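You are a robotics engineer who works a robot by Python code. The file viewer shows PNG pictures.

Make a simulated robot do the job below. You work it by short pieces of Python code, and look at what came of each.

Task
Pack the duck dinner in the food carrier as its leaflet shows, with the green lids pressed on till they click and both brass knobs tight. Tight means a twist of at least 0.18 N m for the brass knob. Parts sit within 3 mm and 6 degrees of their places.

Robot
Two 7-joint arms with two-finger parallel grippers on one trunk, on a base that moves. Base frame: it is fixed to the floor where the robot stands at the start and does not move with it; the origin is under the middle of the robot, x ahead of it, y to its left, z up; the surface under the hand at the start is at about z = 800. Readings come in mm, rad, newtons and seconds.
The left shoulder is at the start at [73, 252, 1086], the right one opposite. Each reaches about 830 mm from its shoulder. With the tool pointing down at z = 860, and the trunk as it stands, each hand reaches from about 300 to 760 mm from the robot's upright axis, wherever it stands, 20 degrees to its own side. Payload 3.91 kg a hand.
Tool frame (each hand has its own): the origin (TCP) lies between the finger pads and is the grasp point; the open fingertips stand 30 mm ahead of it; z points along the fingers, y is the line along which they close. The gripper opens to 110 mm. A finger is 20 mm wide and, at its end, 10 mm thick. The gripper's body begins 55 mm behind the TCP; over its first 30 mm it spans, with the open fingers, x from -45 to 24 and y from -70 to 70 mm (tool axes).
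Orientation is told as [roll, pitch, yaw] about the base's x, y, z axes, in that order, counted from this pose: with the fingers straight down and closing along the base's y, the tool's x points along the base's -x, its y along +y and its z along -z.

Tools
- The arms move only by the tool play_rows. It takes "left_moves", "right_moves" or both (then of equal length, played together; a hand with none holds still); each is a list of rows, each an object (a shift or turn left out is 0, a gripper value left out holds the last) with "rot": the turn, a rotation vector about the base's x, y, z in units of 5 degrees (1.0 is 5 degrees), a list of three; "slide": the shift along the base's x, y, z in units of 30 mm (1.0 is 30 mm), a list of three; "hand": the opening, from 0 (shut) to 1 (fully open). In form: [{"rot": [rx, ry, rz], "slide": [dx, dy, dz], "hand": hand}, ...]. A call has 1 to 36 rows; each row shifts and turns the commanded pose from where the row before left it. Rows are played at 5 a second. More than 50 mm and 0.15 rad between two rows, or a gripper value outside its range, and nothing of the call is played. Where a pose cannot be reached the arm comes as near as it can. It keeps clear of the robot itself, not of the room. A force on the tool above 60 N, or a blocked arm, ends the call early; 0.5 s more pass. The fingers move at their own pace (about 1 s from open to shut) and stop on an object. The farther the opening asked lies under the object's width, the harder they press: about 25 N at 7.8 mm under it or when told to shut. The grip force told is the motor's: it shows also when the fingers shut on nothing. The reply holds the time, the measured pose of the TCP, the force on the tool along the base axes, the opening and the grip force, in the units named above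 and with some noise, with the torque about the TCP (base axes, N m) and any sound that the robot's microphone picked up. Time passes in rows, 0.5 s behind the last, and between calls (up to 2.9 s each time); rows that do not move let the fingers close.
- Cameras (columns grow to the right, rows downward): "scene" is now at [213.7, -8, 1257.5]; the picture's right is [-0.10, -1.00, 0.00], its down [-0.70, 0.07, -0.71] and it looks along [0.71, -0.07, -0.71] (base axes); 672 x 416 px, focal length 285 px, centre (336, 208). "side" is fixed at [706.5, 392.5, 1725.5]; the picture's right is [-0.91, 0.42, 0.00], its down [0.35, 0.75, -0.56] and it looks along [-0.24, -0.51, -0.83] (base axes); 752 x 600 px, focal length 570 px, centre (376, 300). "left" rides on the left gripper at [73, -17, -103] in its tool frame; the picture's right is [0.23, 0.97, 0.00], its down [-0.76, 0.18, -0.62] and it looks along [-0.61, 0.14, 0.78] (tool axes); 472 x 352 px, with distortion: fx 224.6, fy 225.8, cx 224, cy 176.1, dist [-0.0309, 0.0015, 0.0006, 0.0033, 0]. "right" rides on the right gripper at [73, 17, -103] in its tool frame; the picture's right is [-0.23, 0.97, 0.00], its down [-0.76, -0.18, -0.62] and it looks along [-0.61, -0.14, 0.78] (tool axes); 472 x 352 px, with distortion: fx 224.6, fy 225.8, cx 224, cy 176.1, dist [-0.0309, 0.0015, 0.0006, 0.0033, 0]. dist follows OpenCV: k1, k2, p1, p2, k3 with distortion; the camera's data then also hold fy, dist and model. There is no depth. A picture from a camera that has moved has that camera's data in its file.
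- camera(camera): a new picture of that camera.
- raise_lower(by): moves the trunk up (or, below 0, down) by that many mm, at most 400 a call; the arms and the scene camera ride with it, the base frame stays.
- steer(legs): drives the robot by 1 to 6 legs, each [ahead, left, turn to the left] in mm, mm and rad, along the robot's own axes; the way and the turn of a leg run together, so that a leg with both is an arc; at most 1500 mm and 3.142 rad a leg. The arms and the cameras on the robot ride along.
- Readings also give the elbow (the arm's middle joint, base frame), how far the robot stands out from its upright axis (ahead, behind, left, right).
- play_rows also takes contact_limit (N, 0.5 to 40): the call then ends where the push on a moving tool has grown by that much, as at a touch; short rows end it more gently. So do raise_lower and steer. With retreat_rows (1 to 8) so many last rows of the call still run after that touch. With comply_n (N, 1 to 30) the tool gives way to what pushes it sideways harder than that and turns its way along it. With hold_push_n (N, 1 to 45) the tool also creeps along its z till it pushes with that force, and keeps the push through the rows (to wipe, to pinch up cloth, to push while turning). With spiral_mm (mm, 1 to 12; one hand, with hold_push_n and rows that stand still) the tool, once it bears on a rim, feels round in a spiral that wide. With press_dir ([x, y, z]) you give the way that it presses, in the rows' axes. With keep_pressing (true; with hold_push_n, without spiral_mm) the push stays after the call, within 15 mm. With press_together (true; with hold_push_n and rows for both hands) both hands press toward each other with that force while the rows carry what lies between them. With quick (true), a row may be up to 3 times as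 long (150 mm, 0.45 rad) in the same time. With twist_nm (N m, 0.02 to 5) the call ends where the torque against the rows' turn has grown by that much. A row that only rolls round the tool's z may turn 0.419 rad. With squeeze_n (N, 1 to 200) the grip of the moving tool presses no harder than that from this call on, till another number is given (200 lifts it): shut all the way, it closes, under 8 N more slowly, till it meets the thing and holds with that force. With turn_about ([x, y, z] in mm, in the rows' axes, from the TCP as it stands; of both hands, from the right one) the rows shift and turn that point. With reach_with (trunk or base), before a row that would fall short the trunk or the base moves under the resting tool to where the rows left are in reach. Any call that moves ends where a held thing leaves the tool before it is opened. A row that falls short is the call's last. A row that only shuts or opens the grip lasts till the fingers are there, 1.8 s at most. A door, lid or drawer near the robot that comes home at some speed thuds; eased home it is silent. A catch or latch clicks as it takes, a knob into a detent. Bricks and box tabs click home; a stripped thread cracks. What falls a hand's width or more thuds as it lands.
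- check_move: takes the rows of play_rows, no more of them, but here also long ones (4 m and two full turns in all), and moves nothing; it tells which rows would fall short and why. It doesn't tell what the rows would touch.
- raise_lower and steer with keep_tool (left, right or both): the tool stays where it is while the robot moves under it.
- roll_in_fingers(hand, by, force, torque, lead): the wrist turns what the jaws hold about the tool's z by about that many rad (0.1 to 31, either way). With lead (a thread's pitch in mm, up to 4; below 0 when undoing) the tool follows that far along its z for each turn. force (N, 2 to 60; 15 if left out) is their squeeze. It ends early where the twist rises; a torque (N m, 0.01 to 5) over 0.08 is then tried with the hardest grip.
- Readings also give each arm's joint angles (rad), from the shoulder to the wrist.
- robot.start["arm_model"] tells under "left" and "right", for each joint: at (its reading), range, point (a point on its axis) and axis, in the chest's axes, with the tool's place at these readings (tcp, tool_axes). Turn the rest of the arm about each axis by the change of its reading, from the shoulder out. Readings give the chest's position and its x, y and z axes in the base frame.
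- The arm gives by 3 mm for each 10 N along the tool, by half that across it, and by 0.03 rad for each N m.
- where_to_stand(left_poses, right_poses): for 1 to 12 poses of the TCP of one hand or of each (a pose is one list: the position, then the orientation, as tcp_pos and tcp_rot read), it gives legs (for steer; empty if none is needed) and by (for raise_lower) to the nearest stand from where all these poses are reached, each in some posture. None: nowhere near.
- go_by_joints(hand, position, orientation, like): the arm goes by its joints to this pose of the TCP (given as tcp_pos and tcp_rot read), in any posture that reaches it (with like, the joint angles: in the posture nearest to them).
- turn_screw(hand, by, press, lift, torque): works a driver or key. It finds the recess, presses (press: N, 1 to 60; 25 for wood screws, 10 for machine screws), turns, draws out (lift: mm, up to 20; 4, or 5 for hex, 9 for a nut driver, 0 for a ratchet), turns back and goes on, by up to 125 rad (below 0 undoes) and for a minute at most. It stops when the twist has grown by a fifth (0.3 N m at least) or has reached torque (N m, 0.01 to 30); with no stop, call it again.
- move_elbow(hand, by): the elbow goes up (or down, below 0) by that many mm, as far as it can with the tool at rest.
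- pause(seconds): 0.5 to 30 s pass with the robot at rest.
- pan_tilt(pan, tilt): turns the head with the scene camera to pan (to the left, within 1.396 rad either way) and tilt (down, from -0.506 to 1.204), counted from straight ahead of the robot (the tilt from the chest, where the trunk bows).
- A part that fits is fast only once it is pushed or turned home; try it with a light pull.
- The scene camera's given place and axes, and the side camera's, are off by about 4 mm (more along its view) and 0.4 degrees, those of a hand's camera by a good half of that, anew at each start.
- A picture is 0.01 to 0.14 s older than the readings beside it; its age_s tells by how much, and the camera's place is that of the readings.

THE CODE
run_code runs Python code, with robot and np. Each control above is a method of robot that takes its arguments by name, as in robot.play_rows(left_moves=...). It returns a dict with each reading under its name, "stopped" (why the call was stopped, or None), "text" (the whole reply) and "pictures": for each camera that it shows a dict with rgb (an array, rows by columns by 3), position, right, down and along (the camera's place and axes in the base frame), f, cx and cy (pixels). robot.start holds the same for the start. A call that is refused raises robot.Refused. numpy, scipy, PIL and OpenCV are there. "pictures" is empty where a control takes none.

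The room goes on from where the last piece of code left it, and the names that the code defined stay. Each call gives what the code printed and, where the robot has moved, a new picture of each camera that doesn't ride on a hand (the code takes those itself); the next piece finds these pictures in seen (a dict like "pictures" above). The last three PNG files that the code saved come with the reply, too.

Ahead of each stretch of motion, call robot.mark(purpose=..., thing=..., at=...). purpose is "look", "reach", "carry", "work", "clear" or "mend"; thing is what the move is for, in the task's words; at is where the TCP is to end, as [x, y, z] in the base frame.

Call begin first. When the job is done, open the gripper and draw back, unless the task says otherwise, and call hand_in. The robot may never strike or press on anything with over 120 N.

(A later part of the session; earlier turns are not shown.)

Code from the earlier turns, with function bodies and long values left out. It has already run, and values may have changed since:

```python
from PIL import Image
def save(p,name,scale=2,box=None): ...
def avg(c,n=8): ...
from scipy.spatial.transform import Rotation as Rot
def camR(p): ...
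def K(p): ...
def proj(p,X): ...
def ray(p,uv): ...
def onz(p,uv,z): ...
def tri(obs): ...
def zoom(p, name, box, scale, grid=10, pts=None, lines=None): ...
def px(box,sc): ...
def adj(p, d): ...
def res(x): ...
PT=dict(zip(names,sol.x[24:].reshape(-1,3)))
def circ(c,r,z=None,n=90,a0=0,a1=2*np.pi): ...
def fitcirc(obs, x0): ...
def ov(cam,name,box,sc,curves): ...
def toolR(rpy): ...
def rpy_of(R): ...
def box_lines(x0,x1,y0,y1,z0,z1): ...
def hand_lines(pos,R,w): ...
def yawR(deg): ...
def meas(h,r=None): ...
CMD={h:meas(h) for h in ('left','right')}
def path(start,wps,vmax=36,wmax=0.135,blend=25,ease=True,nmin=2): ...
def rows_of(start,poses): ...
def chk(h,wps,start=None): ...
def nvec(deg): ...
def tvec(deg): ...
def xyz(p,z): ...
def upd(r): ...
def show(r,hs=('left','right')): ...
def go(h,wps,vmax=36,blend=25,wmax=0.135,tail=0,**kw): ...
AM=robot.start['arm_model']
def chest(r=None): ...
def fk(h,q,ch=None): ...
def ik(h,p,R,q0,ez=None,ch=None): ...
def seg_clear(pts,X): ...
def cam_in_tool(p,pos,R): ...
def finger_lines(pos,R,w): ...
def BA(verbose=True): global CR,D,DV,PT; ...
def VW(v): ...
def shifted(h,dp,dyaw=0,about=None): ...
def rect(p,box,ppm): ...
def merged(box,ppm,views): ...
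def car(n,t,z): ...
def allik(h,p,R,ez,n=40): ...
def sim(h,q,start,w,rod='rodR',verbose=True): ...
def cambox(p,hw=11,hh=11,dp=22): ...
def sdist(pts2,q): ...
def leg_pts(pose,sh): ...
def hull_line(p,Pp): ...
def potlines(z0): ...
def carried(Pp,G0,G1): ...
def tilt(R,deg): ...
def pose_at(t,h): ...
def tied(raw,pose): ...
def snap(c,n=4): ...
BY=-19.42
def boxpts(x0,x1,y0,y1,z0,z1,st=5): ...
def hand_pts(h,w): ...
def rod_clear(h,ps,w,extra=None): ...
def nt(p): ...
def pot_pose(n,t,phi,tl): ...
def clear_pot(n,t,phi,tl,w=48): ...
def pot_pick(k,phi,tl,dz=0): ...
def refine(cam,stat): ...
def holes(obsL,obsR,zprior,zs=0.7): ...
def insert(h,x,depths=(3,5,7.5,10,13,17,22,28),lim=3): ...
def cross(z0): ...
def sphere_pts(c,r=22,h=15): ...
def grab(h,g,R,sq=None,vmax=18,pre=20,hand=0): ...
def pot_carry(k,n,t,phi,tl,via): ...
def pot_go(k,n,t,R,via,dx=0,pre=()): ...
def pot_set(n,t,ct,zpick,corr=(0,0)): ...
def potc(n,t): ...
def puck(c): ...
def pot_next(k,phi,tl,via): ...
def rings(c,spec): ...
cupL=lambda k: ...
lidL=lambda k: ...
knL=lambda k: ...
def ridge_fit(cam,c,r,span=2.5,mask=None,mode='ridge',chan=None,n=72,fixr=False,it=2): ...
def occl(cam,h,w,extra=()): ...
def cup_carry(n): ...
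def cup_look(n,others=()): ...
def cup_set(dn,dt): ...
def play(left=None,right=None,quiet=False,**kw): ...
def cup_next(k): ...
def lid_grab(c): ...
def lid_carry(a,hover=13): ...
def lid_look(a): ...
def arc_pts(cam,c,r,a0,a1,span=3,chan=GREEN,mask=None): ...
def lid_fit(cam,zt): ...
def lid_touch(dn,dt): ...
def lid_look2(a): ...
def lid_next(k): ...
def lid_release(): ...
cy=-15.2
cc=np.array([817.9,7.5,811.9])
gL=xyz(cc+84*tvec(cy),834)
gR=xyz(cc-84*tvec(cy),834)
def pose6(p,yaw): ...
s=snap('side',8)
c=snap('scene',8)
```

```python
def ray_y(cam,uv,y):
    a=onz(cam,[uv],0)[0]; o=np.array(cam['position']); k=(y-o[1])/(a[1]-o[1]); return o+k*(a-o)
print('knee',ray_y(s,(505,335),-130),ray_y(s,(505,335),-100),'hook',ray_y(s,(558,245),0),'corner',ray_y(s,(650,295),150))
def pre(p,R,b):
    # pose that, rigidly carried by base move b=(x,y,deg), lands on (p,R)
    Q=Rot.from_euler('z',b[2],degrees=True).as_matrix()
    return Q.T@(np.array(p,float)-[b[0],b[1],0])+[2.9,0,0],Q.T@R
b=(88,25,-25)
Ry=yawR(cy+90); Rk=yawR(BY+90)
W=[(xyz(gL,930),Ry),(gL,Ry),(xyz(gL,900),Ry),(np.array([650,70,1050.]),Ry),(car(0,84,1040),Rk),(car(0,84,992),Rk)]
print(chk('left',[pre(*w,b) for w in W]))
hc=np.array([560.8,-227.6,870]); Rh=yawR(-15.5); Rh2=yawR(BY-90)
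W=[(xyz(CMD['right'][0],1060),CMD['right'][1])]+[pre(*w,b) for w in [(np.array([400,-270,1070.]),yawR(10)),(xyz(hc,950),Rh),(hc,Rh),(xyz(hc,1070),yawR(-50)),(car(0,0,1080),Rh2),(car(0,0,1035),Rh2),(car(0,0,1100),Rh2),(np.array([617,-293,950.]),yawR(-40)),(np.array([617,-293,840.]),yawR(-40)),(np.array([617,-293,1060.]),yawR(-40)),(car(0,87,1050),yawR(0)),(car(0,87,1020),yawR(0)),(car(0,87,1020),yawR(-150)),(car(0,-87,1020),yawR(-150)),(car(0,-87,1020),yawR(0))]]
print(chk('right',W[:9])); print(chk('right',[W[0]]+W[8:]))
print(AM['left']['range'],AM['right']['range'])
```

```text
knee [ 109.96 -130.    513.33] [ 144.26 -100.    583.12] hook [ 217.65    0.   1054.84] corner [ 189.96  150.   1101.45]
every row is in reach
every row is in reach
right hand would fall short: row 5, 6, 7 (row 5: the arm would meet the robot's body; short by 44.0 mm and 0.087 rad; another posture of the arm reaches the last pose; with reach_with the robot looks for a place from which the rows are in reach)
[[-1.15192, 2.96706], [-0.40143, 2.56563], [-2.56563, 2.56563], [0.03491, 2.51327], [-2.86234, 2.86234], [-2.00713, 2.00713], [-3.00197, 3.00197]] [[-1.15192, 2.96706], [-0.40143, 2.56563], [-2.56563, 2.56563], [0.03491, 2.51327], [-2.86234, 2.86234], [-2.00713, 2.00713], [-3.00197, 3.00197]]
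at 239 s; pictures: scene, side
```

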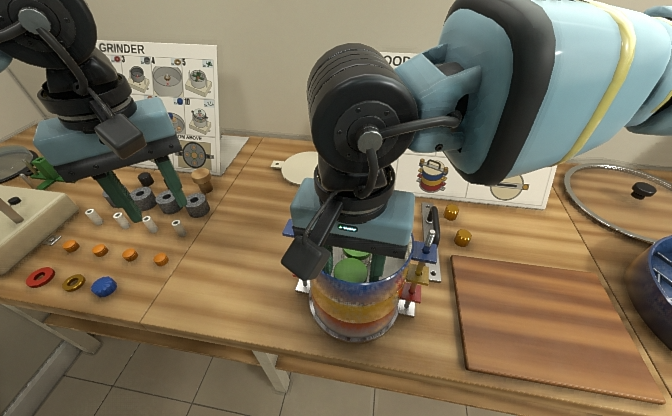

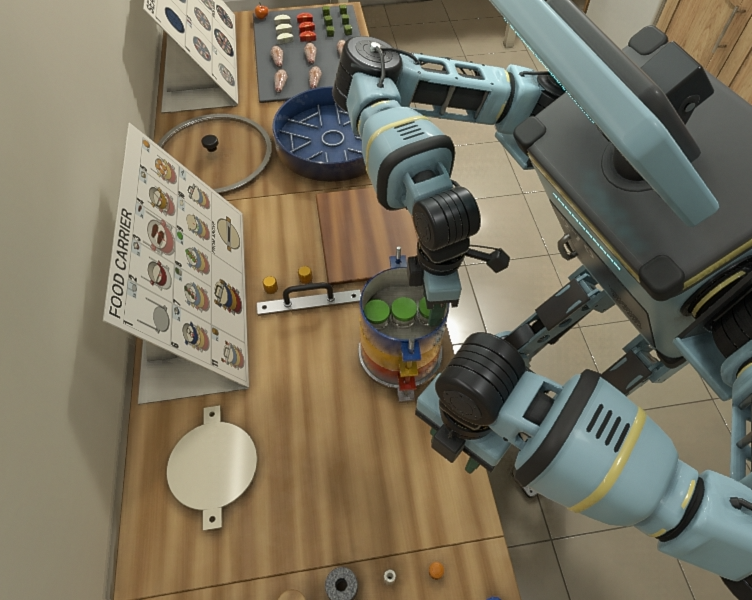

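```python
def shoulder(b,sgn):
    Q=Rot.from_euler('z',b[2],degrees=True).as_matrix(); return Q@np.array([73,252*sgn,1086.])+[b[0],b[1],0]
def testb(b):
    WL=[(xyz(gL,930),Ry),(gL,Ry),(xyz(gL,900),Ry),(np.array([650,70,1050.]),Ry),(car(0,84,1040),Rk),(car(0,84,992),Rk)]
    a=chk('left',[pre(*w,b) for w in WL])
    W0=[(xyz(CMD['right'][0],1060),CMD['right'][1])]
    W1=W0+[pre(*w,b) for w in [(np.array([400,-270,1070.]),yawR(10)),(xyz(hc,950),Rh),(hc,Rh),(xyz(hc,1070),yawR(-50)),(car(0,0,1080),Rh2),(car(0,0,1035),Rh2),(car(0,0,1100),Rh2),(np.array([617,-293,950.]),yawR(-40))]]
    W2=W0+[pre(*w,b) for w in [(np.array([617,-293,950.]),yawR(-40)),(np.array([617,-293,840.]),yawR(-40)),(np.array([617,-293,1060.]),yawR(-40)),(car(0,87,1050),yawR(0)),(car(0,87,1020),yawR(0)),(car(0,87,1020),yawR(-120)),(car(0,87,1020),yawR(-240)),(car(0,-87,1050),yawR(-120)),(car(0,-87,1020),yawR(0))]]
    print(b,'Lsh-ear',round(np.linalg.norm(shoulder(b,1)-xyz(gL,1024))),'Rsh-knob',round(np.linalg.norm(shoulder(b,-1)-[617,-293,1030])),'edge',round(322-(0.954*b[0]-0.301*b[1])))
    print('   ',a[:150]); print('   ',chk('right',W1)[:150]); print('   ',chk('right',W2)[:150])
for b in [(60,20,-30),(70,60,-30),(85,70,-25),(55,40,-35),(100,100,-25),(70,100,-35),(45,0,-35)]:
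    testb(b)
```

```text
(60, 20, -30) Lsh-ear 605 Rsh-knob 625 edge 271
    every row is in reach
    every row is in reach
    right hand would fall short: row 4, 5, 6, 7, 8, 9 (row 4: the arm would meet the robot's body; short by 42.0 mm and 0.0 rad; another posture of the ar
(70, 60, -30) Lsh-ear 604 Rsh-knob 620 edge 273
    every row is in reach
    every row is in reach
    right hand would fall short: row 5, 6, 7, 8, 9 (row 5: the arm would meet the robot's body; short by 62.0 mm and 0.122 rad; another posture of the arm
(85, 70, -25) Lsh-ear 612 Rsh-knob 584 edge 262
    every row is in reach
    every row is in reach
    every row is in reach
(55, 40, -35) Lsh-ear 595 Rsh-knob 655 edge 282
    every row is in reach
    right hand would fall short: row 5, 6, 7, 8, 9 (row 5: the arm would meet the robot's body; short by 10.0 mm and 0.035 rad; no clear posture reaches t
    right hand would fall short: row 2, 3, 4, 5, 6, 7, 8, 9 (row 2: the arm would meet the robot's body; short by 27.0 mm and 0.017 rad; another posture o
(100, 100, -25) Lsh-ear 608 Rsh-knob 576 edge 257
    left hand would fall short: row 5, 6 (row 5: the arm would meet the other arm; short by 16.0 mm and 0.0 rad; another posture of the arm reaches the la
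    every row is in reach
    every row is in reach
(70, 100, -35) Lsh-ear 596 Rsh-knob 651 edge 285
    every row is in reach
    right hand would fall short: row 9 (row 9: the arm would meet the robot's body; short by 18.0 mm and 0.07 rad; no clear posture reaches the last pose 
    right hand would fall short: row 2, 3, 4, 5, 6, 7, 8, 9 (row 2: the arm is stretched; short by 13.0 mm and 0.017 rad; another posture of the arm reach
(45, 0, -35) Lsh-ear 599 Rsh-knob 661 edge 279
    every row is in reach
    right hand would fall short: row 5, 6, 7, 8, 9 (row 5: the arm would meet the robot's body; short by 107.0 mm and 0.332 rad; no clear posture reaches 
    right hand would fall short: row 2, 3, 4, 5, 6, 7, 8, 9 (row 2: the arm would meet the robot's body; short by 43.0 mm and 0.035 rad; another posture o
at 239 s; pictures: scene, side
```

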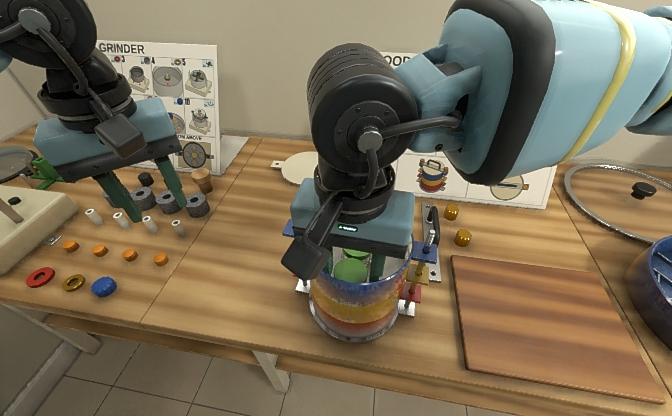

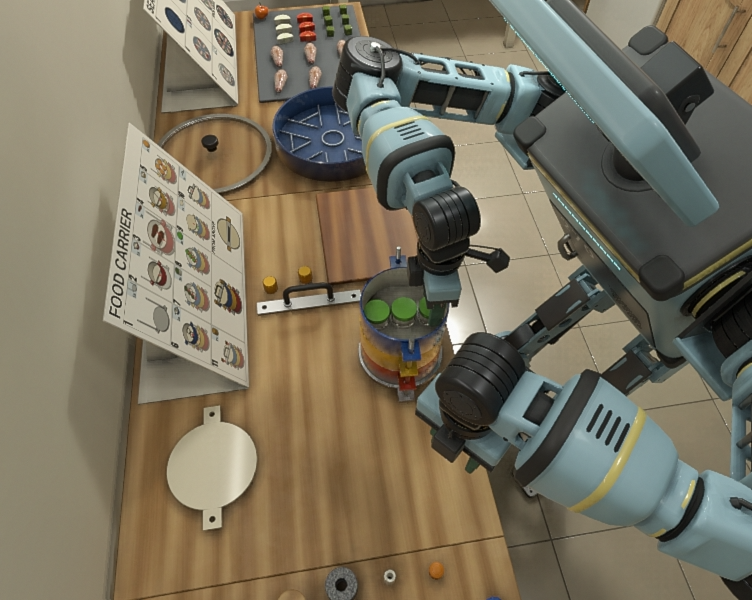

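```python
b=(95,85,-24)
testb(b)
pw,Rw=pre(np.array([405,-275,1065.]),yawR(8),b); print(pw)
p,R=CMD['right']
W=[(xyz(p,1045),R,None),(pw,Rw,None)]
ps=path(CMD['right'],W,vmax=30,blend=22)
print(rod_clear('right',[(p,R,None)]+ps,47.5), chk('right',W))
print([np.round(x[0]-p,1).tolist() for x in ps])
```

```text
(95, 85, -24) Lsh-ear 612 Rsh-knob 573 edge 257
    every row is in reach
    every row is in reach
    every row is in reach
[ 432.52 -202.79 1065.  ]
(np.float64(24.6), 'rodR', array([ 410.,  -70., 1049.]), array([-10., -34.,  30.])) every row is in reach
[[0.0, 0.0, 8.1], [0.0, 0.0, 27.2], [0.0, -0.2, 53.8], [1.5, -9.0, 70.5], [5.1, -29.7, 75.8], [8.9, -51.8, 78.5], [12.7, -73.9, 81.2], [16.4, -96.0, 83.9], [20.2, -118.1, 86.7], [24.0, -140.2, 89.4], [26.7, -155.6, 91.3], [27.8, -162.2, 92.1]]
at 239 s; pictures: scene, side
```

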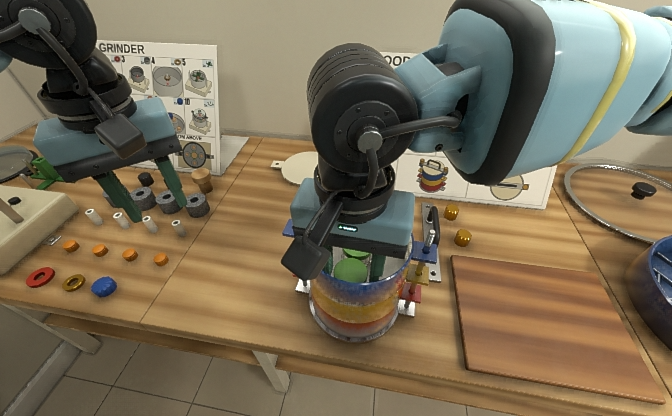

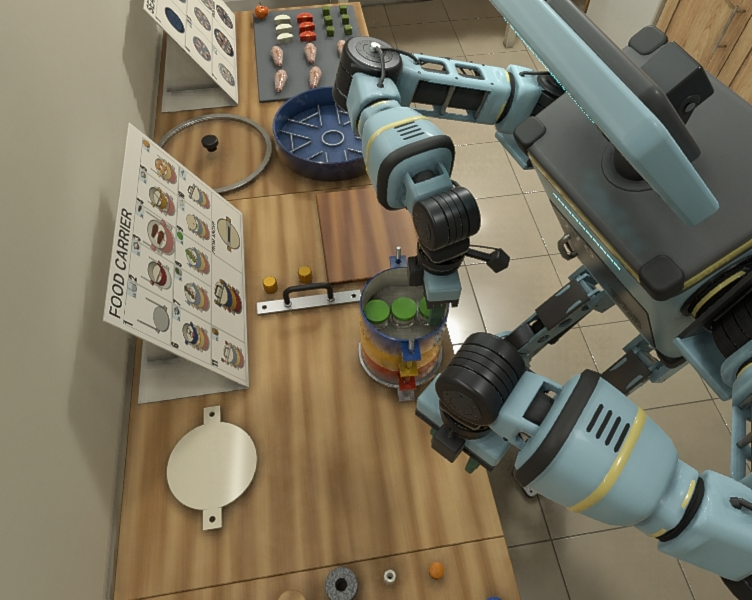

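```python
robot.mark(purpose='clear',thing='green lid',at=pw.tolist())
ps=[(p+[0,0,4],R,None),(p+[0,0,12],R,None)]+path((p+[0,0,12],R),W,vmax=30,blend=22,ease=False)
ps=ps[:-1]+[((ps[-2][0]*0.3+ps[-1][0]*0.7),ps[-1][1],None),ps[-1]]
print([np.round(x[0]-p,1).tolist() for x in ps])
r=play(right=ps)
c=snap('scene',6); s=snap('side',6)
lidc=[circ(car(n_,0,950.5),21.5) for n_ in (-45.8,0,45.8)]
ov(c,'a.png',(280,190,450,350),6,lidc); ov(s,'b.png',(345,235,465,410),6,lidc)
```

```text
[[0.0, 0.0, 4.0], [0.0, 0.0, 12.0], [0.0, 0.0, 40.8], [0.6, -3.5, 64.7], [3.7, -21.5, 74.7], [7.7, -44.9, 77.6], [11.7, -68.4, 80.5], [15.7, -91.9, 83.4], [19.8, -115.3, 86.3], [23.8, -138.8, 89.2], [26.6, -155.2, 91.2], [27.8, -162.2, 92.1]]
t 242.2 stopped: None
  right [432.3, -204.5, 1062.7] [-0.23  0.11 32.49] F [0.3, 0.1, -0.2] M [-0.01, 0.02, 0.02] w 47.0 g 0.2 elb [308.5, -471.1, 1162.1]
  > right joints allow a turn about the tool's z of: [5.585, -0.524]
at 242 s; pictures: scene, side, a.png, b.png
```

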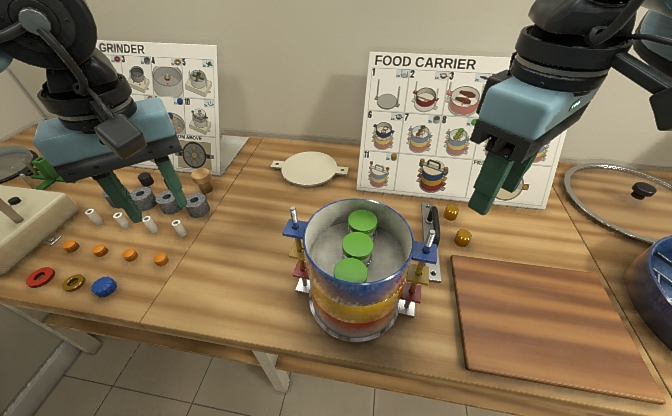

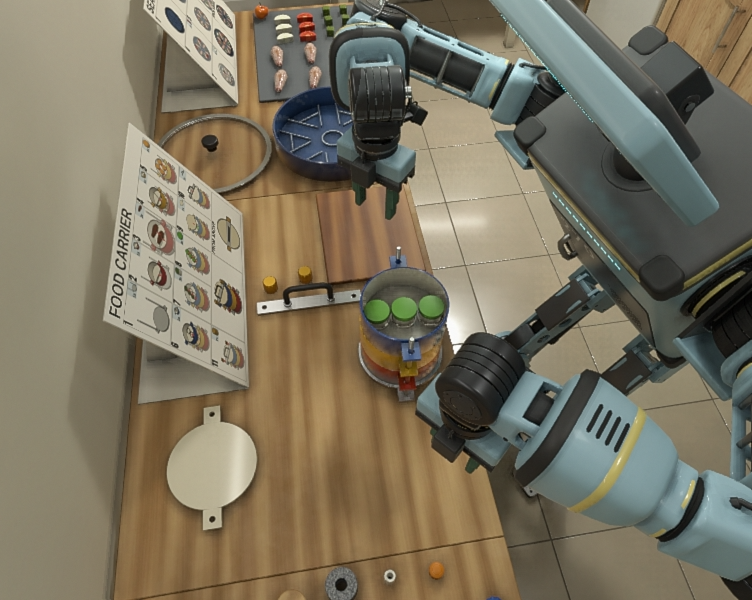

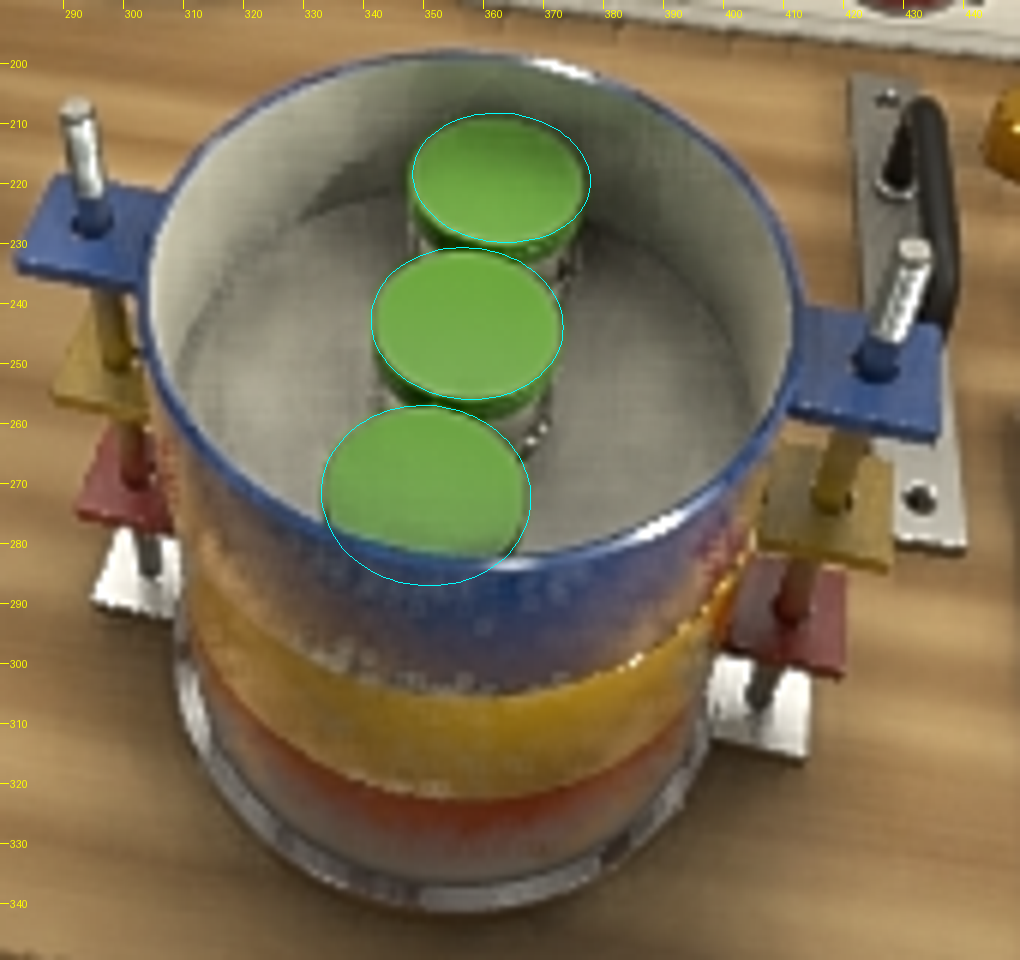

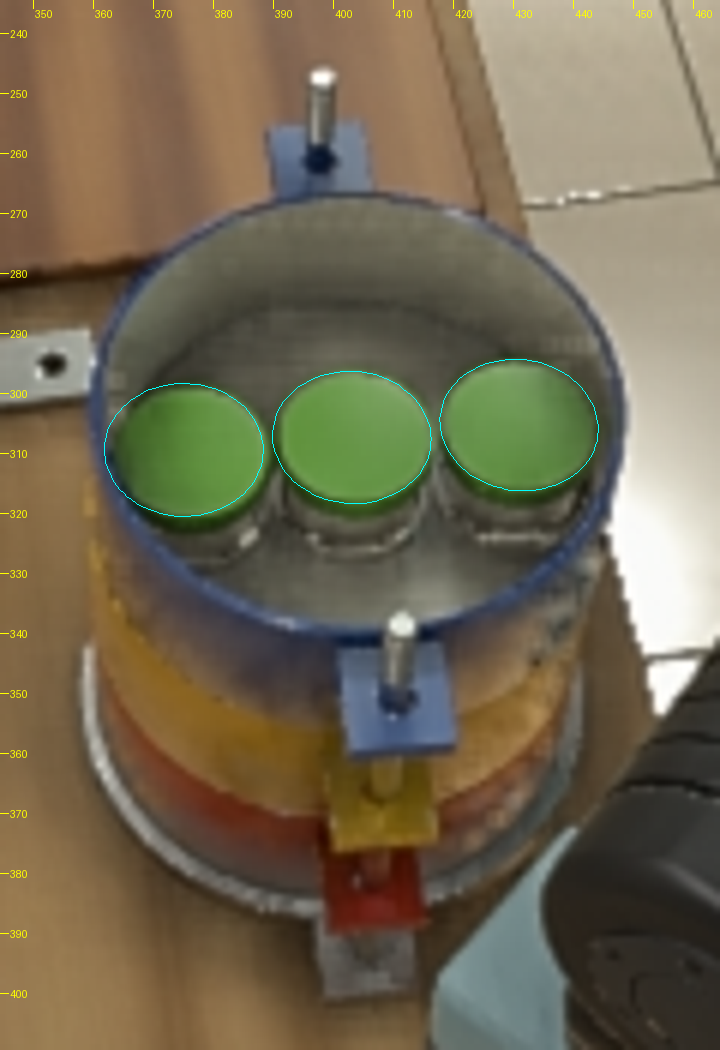

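```python
c_pre=c; s_pre=s
th=np.radians(-24)+0.006
d=Rot.from_euler('z',-th/2+0.006).apply([95-2.9,85,0])/np.sinc(th/2/np.pi)
print(d,th)
pL=Rot.from_euler('z',th).apply(CMD['left'][0]-[2.9,0,0])+[95,85,0]
robot.mark(purpose='reach',thing='cream cover',at=pL.tolist())
r=robot.steer(legs=[[float(d[0]),float(d[1]),float(th)]])
upd(r); print(r['text'])
for h in ('left','right'): CMD[h]=meas(h)
```

```text
[ 72.62 103.24   0.  ] -0.4128790204786391
time_s: 244.1
left_tcp_pos: [628.2, 67.4, 1019.4]
left_tcp_rot: [0.0, -0.001, 0.029]
left_contact_force: [-0.2, 0.1, -0.1]
left_moment: [-0.01, -0.01, 0.01]
left_width: 43.8
left_grip_force: 0.0
left_joint angles: [2.478, 0.73, -1.684, 1.789, -1.274, 1.644, -1.648]
left_elbow: [566.3, 369.1, 1178.8]
right_tcp_pos: [402.6, -274.5, 1063.9]
right_tcp_rot: [-0.004, 0.001, 0.152]
right_contact_force: [0.0, 0.3, 0.3]
right_moment: [0.01, 0.01, 0.0]
right_width: 47.0
right_grip_force: 0.0
right_joint angles: [2.409, 0.812, -1.396, 1.995, -1.213, 1.836, -2.456]
right_elbow: [187.1, -473.2, 1167.1]
trunk travel left (down, up): [-349.0, 165.0]
robot x, y, heading: [94.4, 84.0, -0.414]
stands out: [551.0, 306.0, 521.0, 541.0]
chest position: [141.0, 62.8, 1095.1]
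chest axes: [[0.7865, -0.3449, -0.5123], [0.4015, 0.9159, -0.0002], [0.4692, -0.2055, 0.8588]]
head pan, tilt: [-0.098, 0.784]
at 244 s; pictures: scene, side
```

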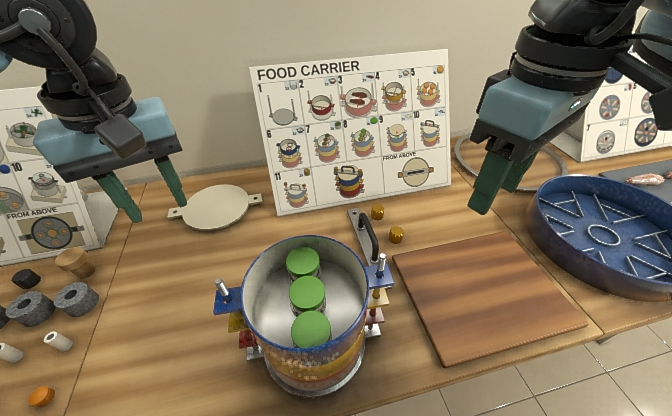

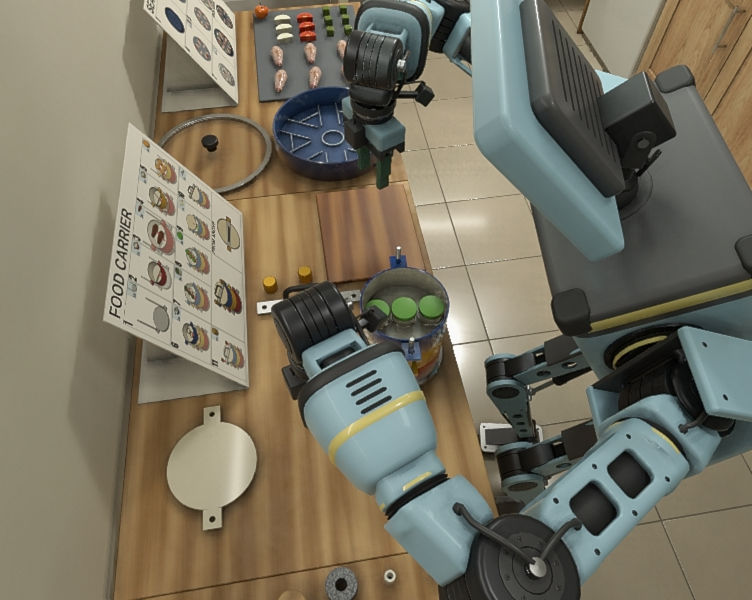

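```python
c=snap('scene',10); l=snap('left',6)
names=['rodL','rodR','covL','covR','hanN','hanF']
uv=proj(c,[PT[k] for k in names]); print(dict(zip(names,np.round(uv,1).tolist())))
zoom(c,'a.png',(265,110,455,215),6)
zoom(c,'b.png',(155,175,405,325),5,pts=uv)
uvl=proj(l,[PT['covL'],PT['covR']]); print(uvl)
zoom(l,'c.png',(0,0,472,352),2.4,grid=20,pts=uvl)
```

```text
{'rodL': [217.8, 281.2], 'rodR': [382.5, 255.8], 'covL': [174.4, 211.5], 'covR': [255.0, 197.7], 'hanN': [382.2, 280.7], 'hanF': [354.1, 212.6]}
[[206.7  191.8 ]
 [112.9  152.31]]
at 244 s; pictures: a.png, b.png, c.png
```

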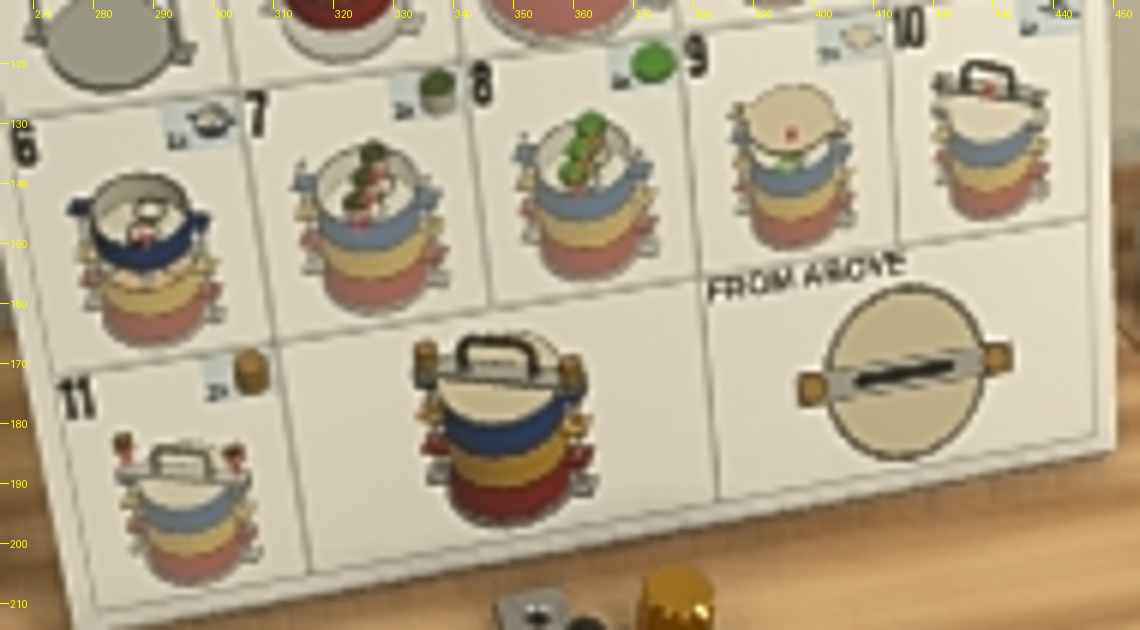

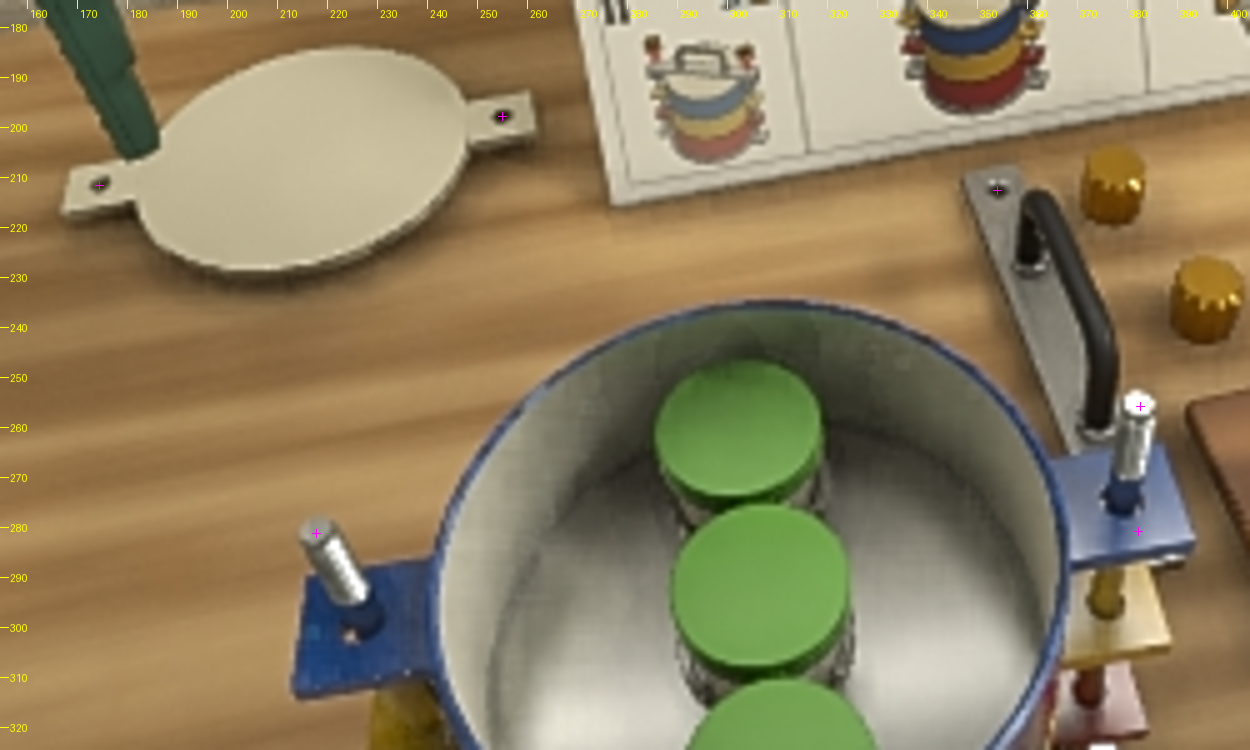

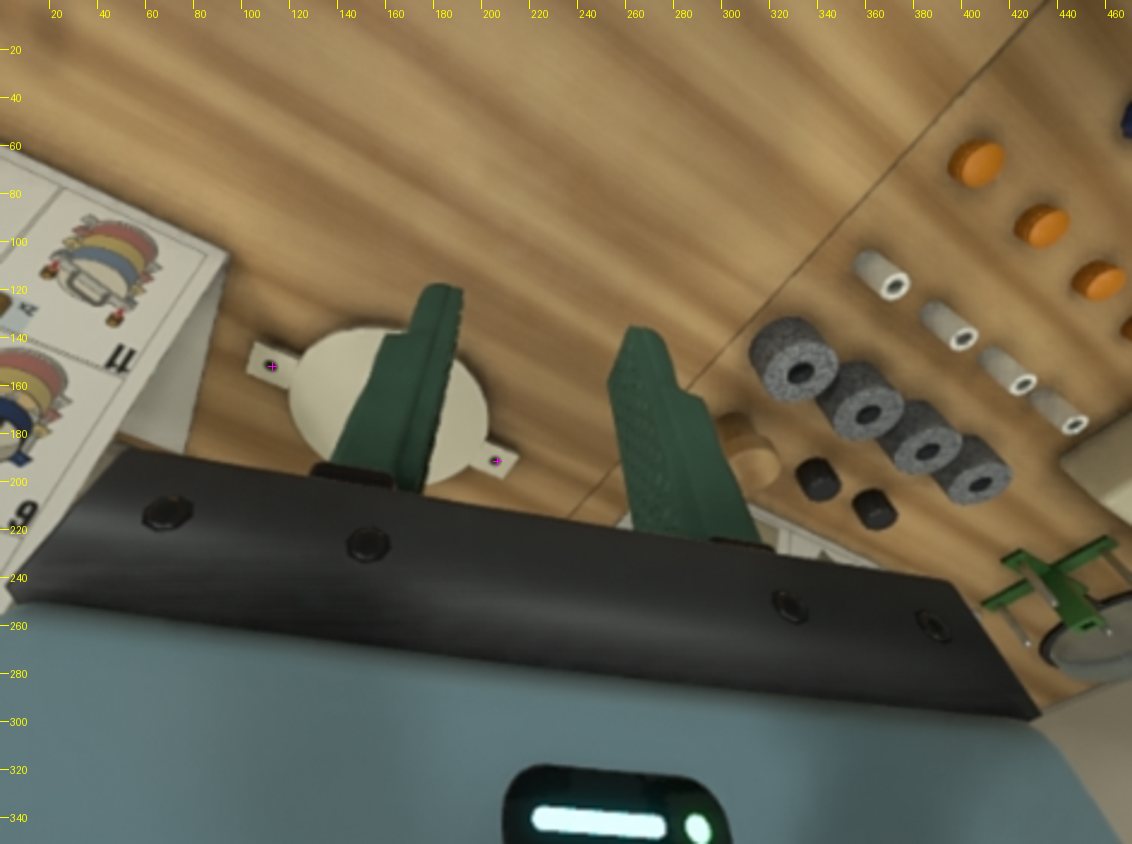

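```python
CMD['left']=(CMD['left'][0],yawR(1.66)); CMD['right']=(CMD['right'][0],yawR(8.7))
W=[(np.array([770,85,960.]),yawR(55),None),(xyz(gL,872),Ry,None)]
print(chk('left',W+[(gL,Ry)]))
robot.mark(purpose='reach',thing='cream cover',at=gL.tolist())
r=go('left',W,vmax=32,blend=60,tail=1)
l=snap('left',8); c=snap('scene',6)
def ear_pts(cen,yaw,z,r0=71,r1=102,w=13,sg=1):
    t_=tvec(yaw)*sg; n_=nvec(yaw); C=xyz(cen,z)
    return np.array([C+r0*t_+w*n_,C+r1*t_+w*n_,C+r1*t_-w*n_,C+r0*t_-w*n_])
ov(l,'a.png',(100,0,340,170),5,[ear_pts(cc,cy,811.9),circ(PT['covL'],5),circ(xyz(cc,812),72)])
zoom(l,'b.png',(100,0,340,170),5)
ov(c,'c.png',(140,150,280,245),8,[ear_pts(cc,cy,811.9,sg=-1),ear_pts(cc,cy,811.9),circ(xyz(cc,812),72)])
```

```text
every row is in reach
t 247.1 stopped: None
  left [841.8, 90.3, 872.6] [ 0.29  0.06 74.6 ] F [-0.5, -0.6, 0.7] M [-0.01, -0.02, 0.03] w 43.8 g 0.0 elb [591.1, 265.4, 1092.7]
  > left joints allow a turn about the tool's z of: [1.745, -4.189]
at 247 s; pictures: scene, side, a.png, b.png, c.png
```

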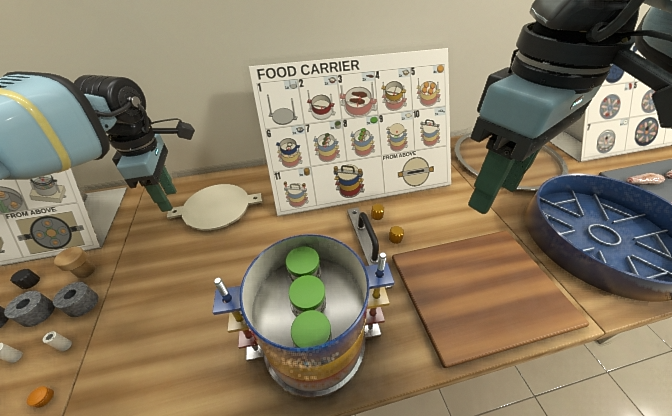

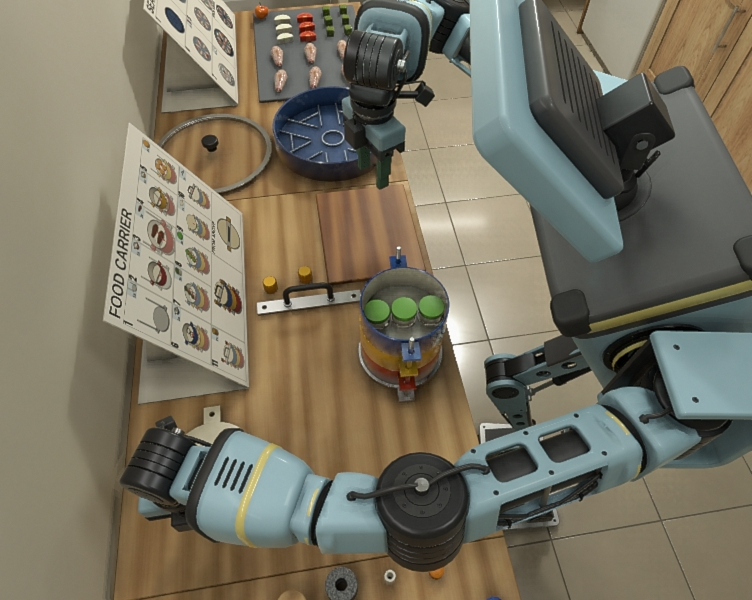

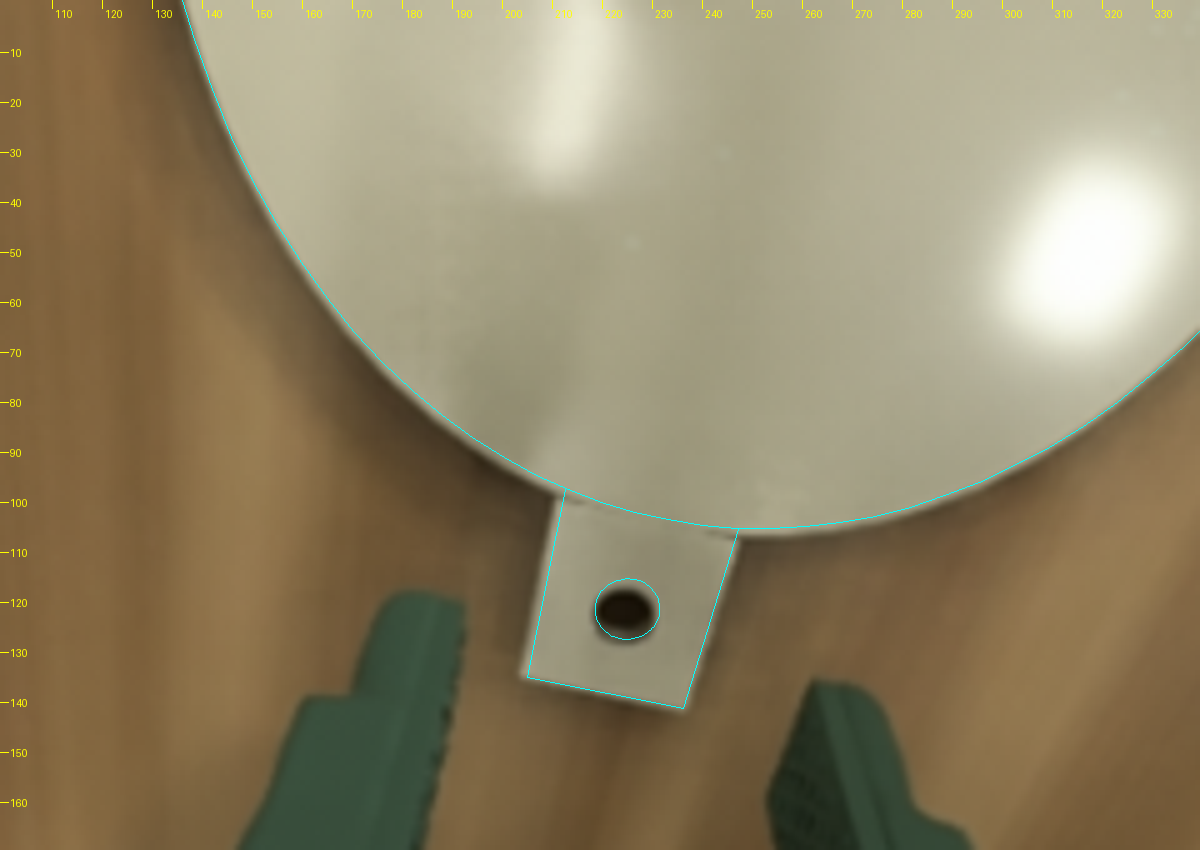

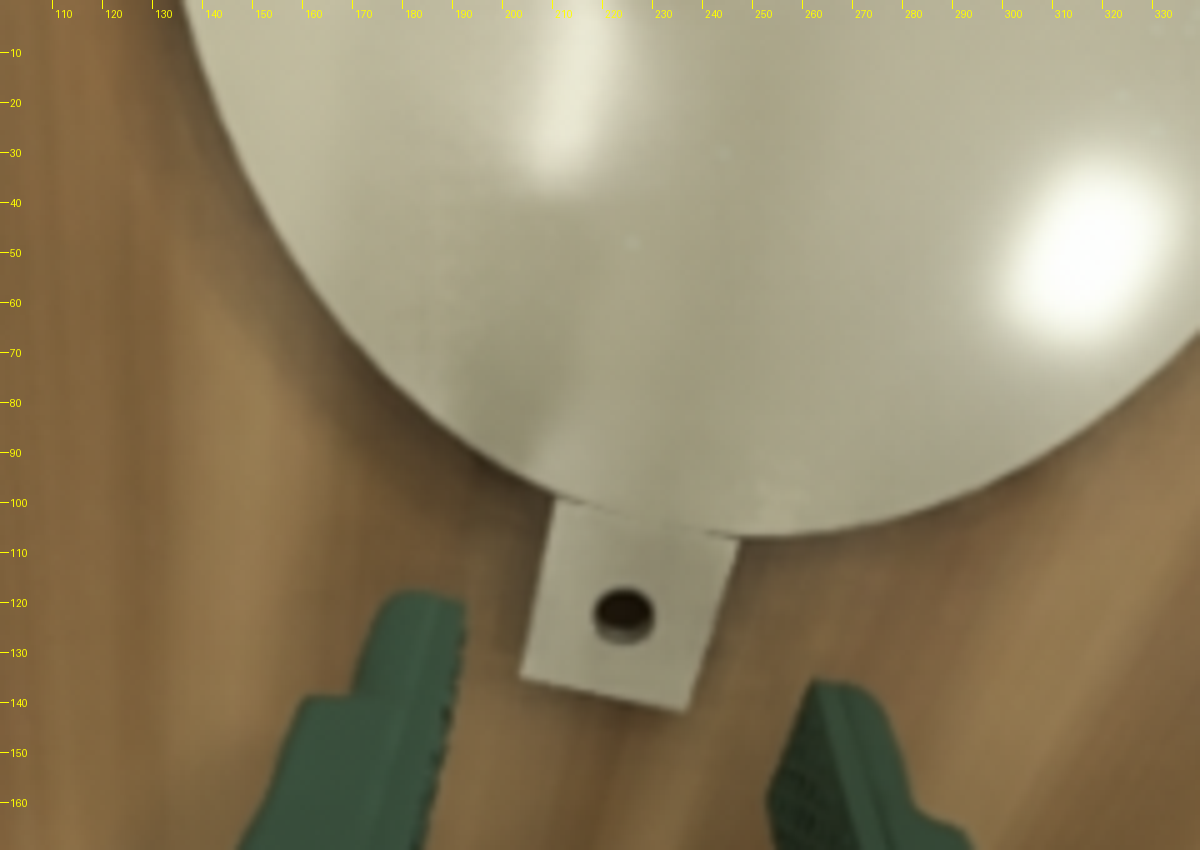

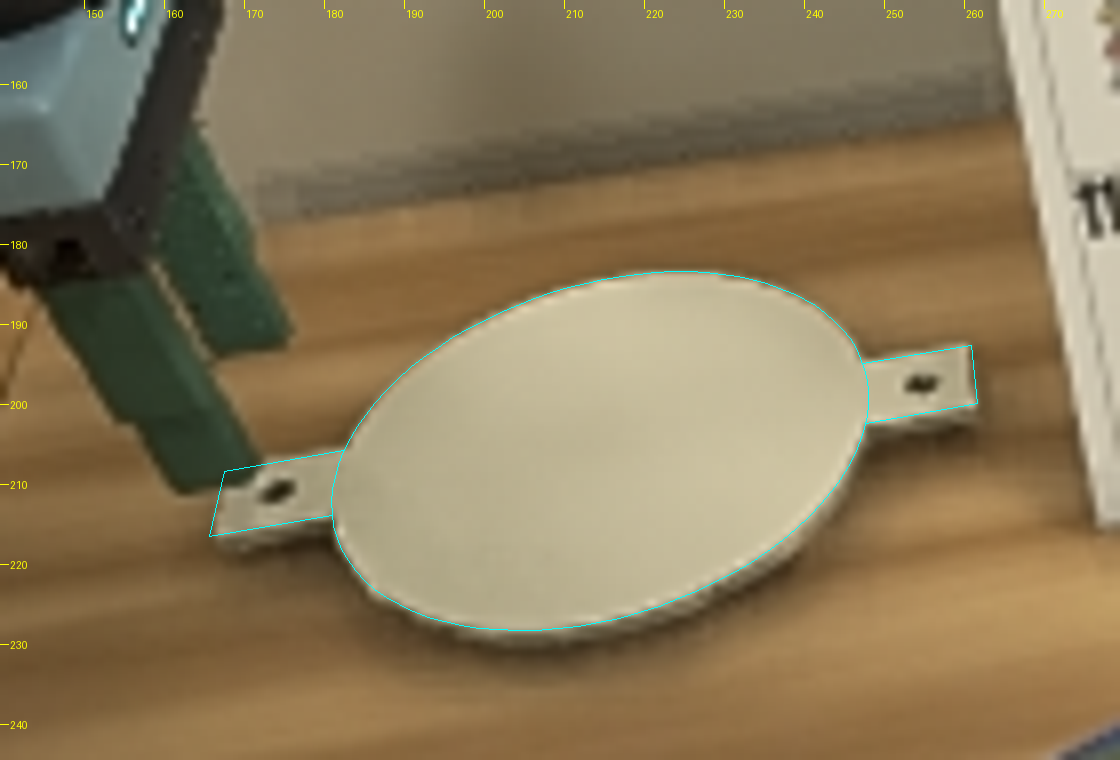

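```python
hL=onz(l,[(224.4,122.8)],811.9)[0]; cr=onz(l,[(203.4,135.3),(237.3,142.0),(210.6,98.8),(247.9,107.2)],811.9)
print(hL,cr,np.linalg.norm(cr[0]-cr[1]),np.linalg.norm(cr[2]-cr[3]))
m=meas('left')[0]; off=m-CMD['left'][0]; print(off)
g=xyz(hL-3.5*tvec(cy),833)-xyz(off,0)
print(g)
robot.mark(purpose='reach',thing='cream cover',at=g.tolist())
ps=path(CMD['left'],[(g+[0,0,15],Ry,None),(g,Ry,None)],vmax=14,blend=6)+[(g,Ry,None),(g,Ry,0),(g,Ry,0)]
r=play(left=ps)
l0=snap('left',8); G0=meas('left')
zoom(l0,'a.png',(100,0,340,200),4.5)
```

```text
[841.21  92.67 811.9 ] [[858.46 102.82 811.9 ]
 [831.16 110.09 811.9 ]
 [850.6   73.51 811.9 ]
 [823.4   80.88 811.9 ]] 28.24550949127004 28.181907324655093
[1.88 1.74 0.6 ]
[838.41  87.56 833.  ]
t 249.1 stopped: None
  left [839.5, 88.1, 833.1] [ 0.29  0.   74.83] F [0.0, 0.3, 0.5] M [-0.03, -0.11, 0.0] w 27.6 g 25.2 elb [595.2, 267.6, 1072.2]
  > left_mean force: [-0.16, 0.04, 0.25]
  > right_mean force: [-0.29, 0.32, -0.13]
  > left joints allow a turn about the tool's z of: [1.745, -4.189]
at 249 s; pictures: scene, side, a.png
```

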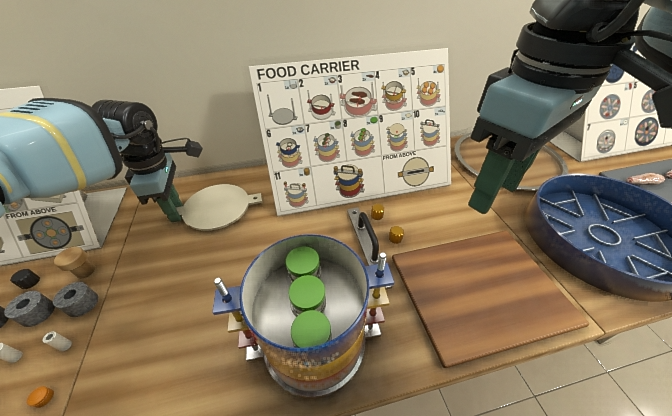

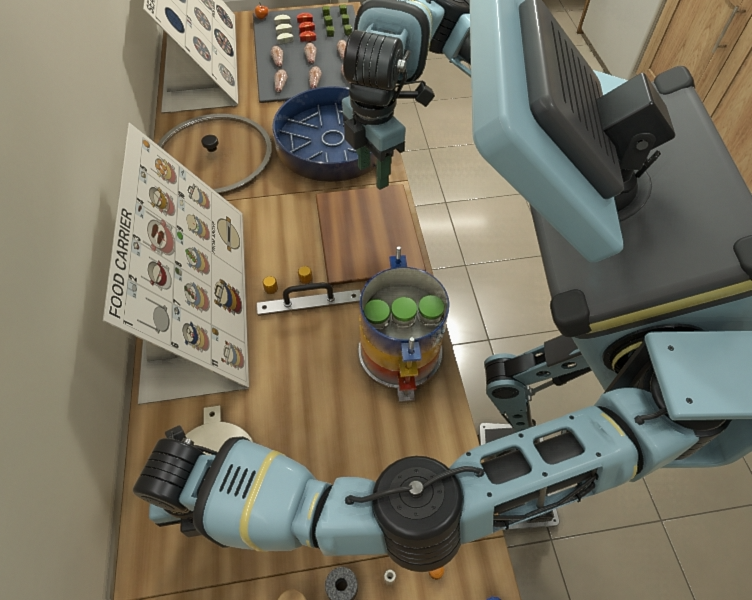

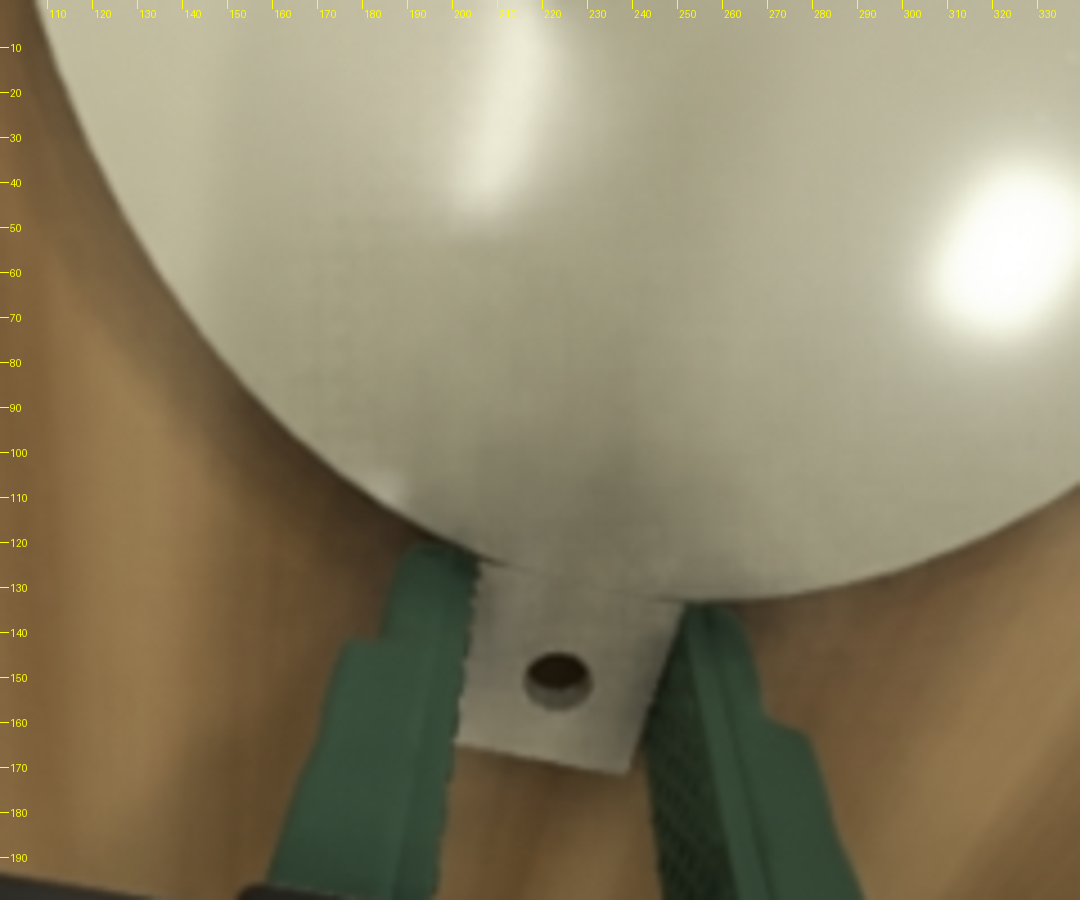

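```python
s0=snap('side',6); c0=snap('scene',6)
p,R=CMD['left']
robot.mark(purpose='carry',thing='cream cover',at=car(0,83.5,995).tolist())
r=play(left=[(p+[0,0,z_],R,None) for z_ in (3,9,17,25,30,30,30)])
l1=snap('left',8); c=snap('scene',6); s=snap('side',6); G1=meas('left')
im=np.hstack([np.array(zoom(x,None,(100,0,400,200),2.4)) for x in (l0,l1)]); Image.fromarray(im).save('a.png')
cc1=carried(np.array([cc,PT['covR']]),G0,G1)
ov(c,'b.png',(140,150,280,245),8,[ear_pts(cc1[0],cy,cc1[0][2],sg=-1,w=14),circ(cc1[0],72.5)])
ov(s,'c.png',(150,370,280,480),7,[ear_pts(cc1[0],cy,cc1[0][2],sg=-1,w=14),circ(cc1[0],72.5)])
```

```text
t 250.6 stopped: None
  left [839.2, 88.1, 863.1] [ 0.23 -0.17 74.77] F [-0.2, 0.0, -1.3] M [0.1, -0.01, 0.0] w 27.6 g 24.5 elb [590.7, 268.0, 1090.8]
  > left_mean force: [0.16, 0.13, -1.46]
  > right_mean force: [-0.59, 0.13, -0.25]
  > left joints allow a turn about the tool's z of: [1.745, -4.189]
at 251 s; pictures: scene, side, a.png, b.png, c.png
```

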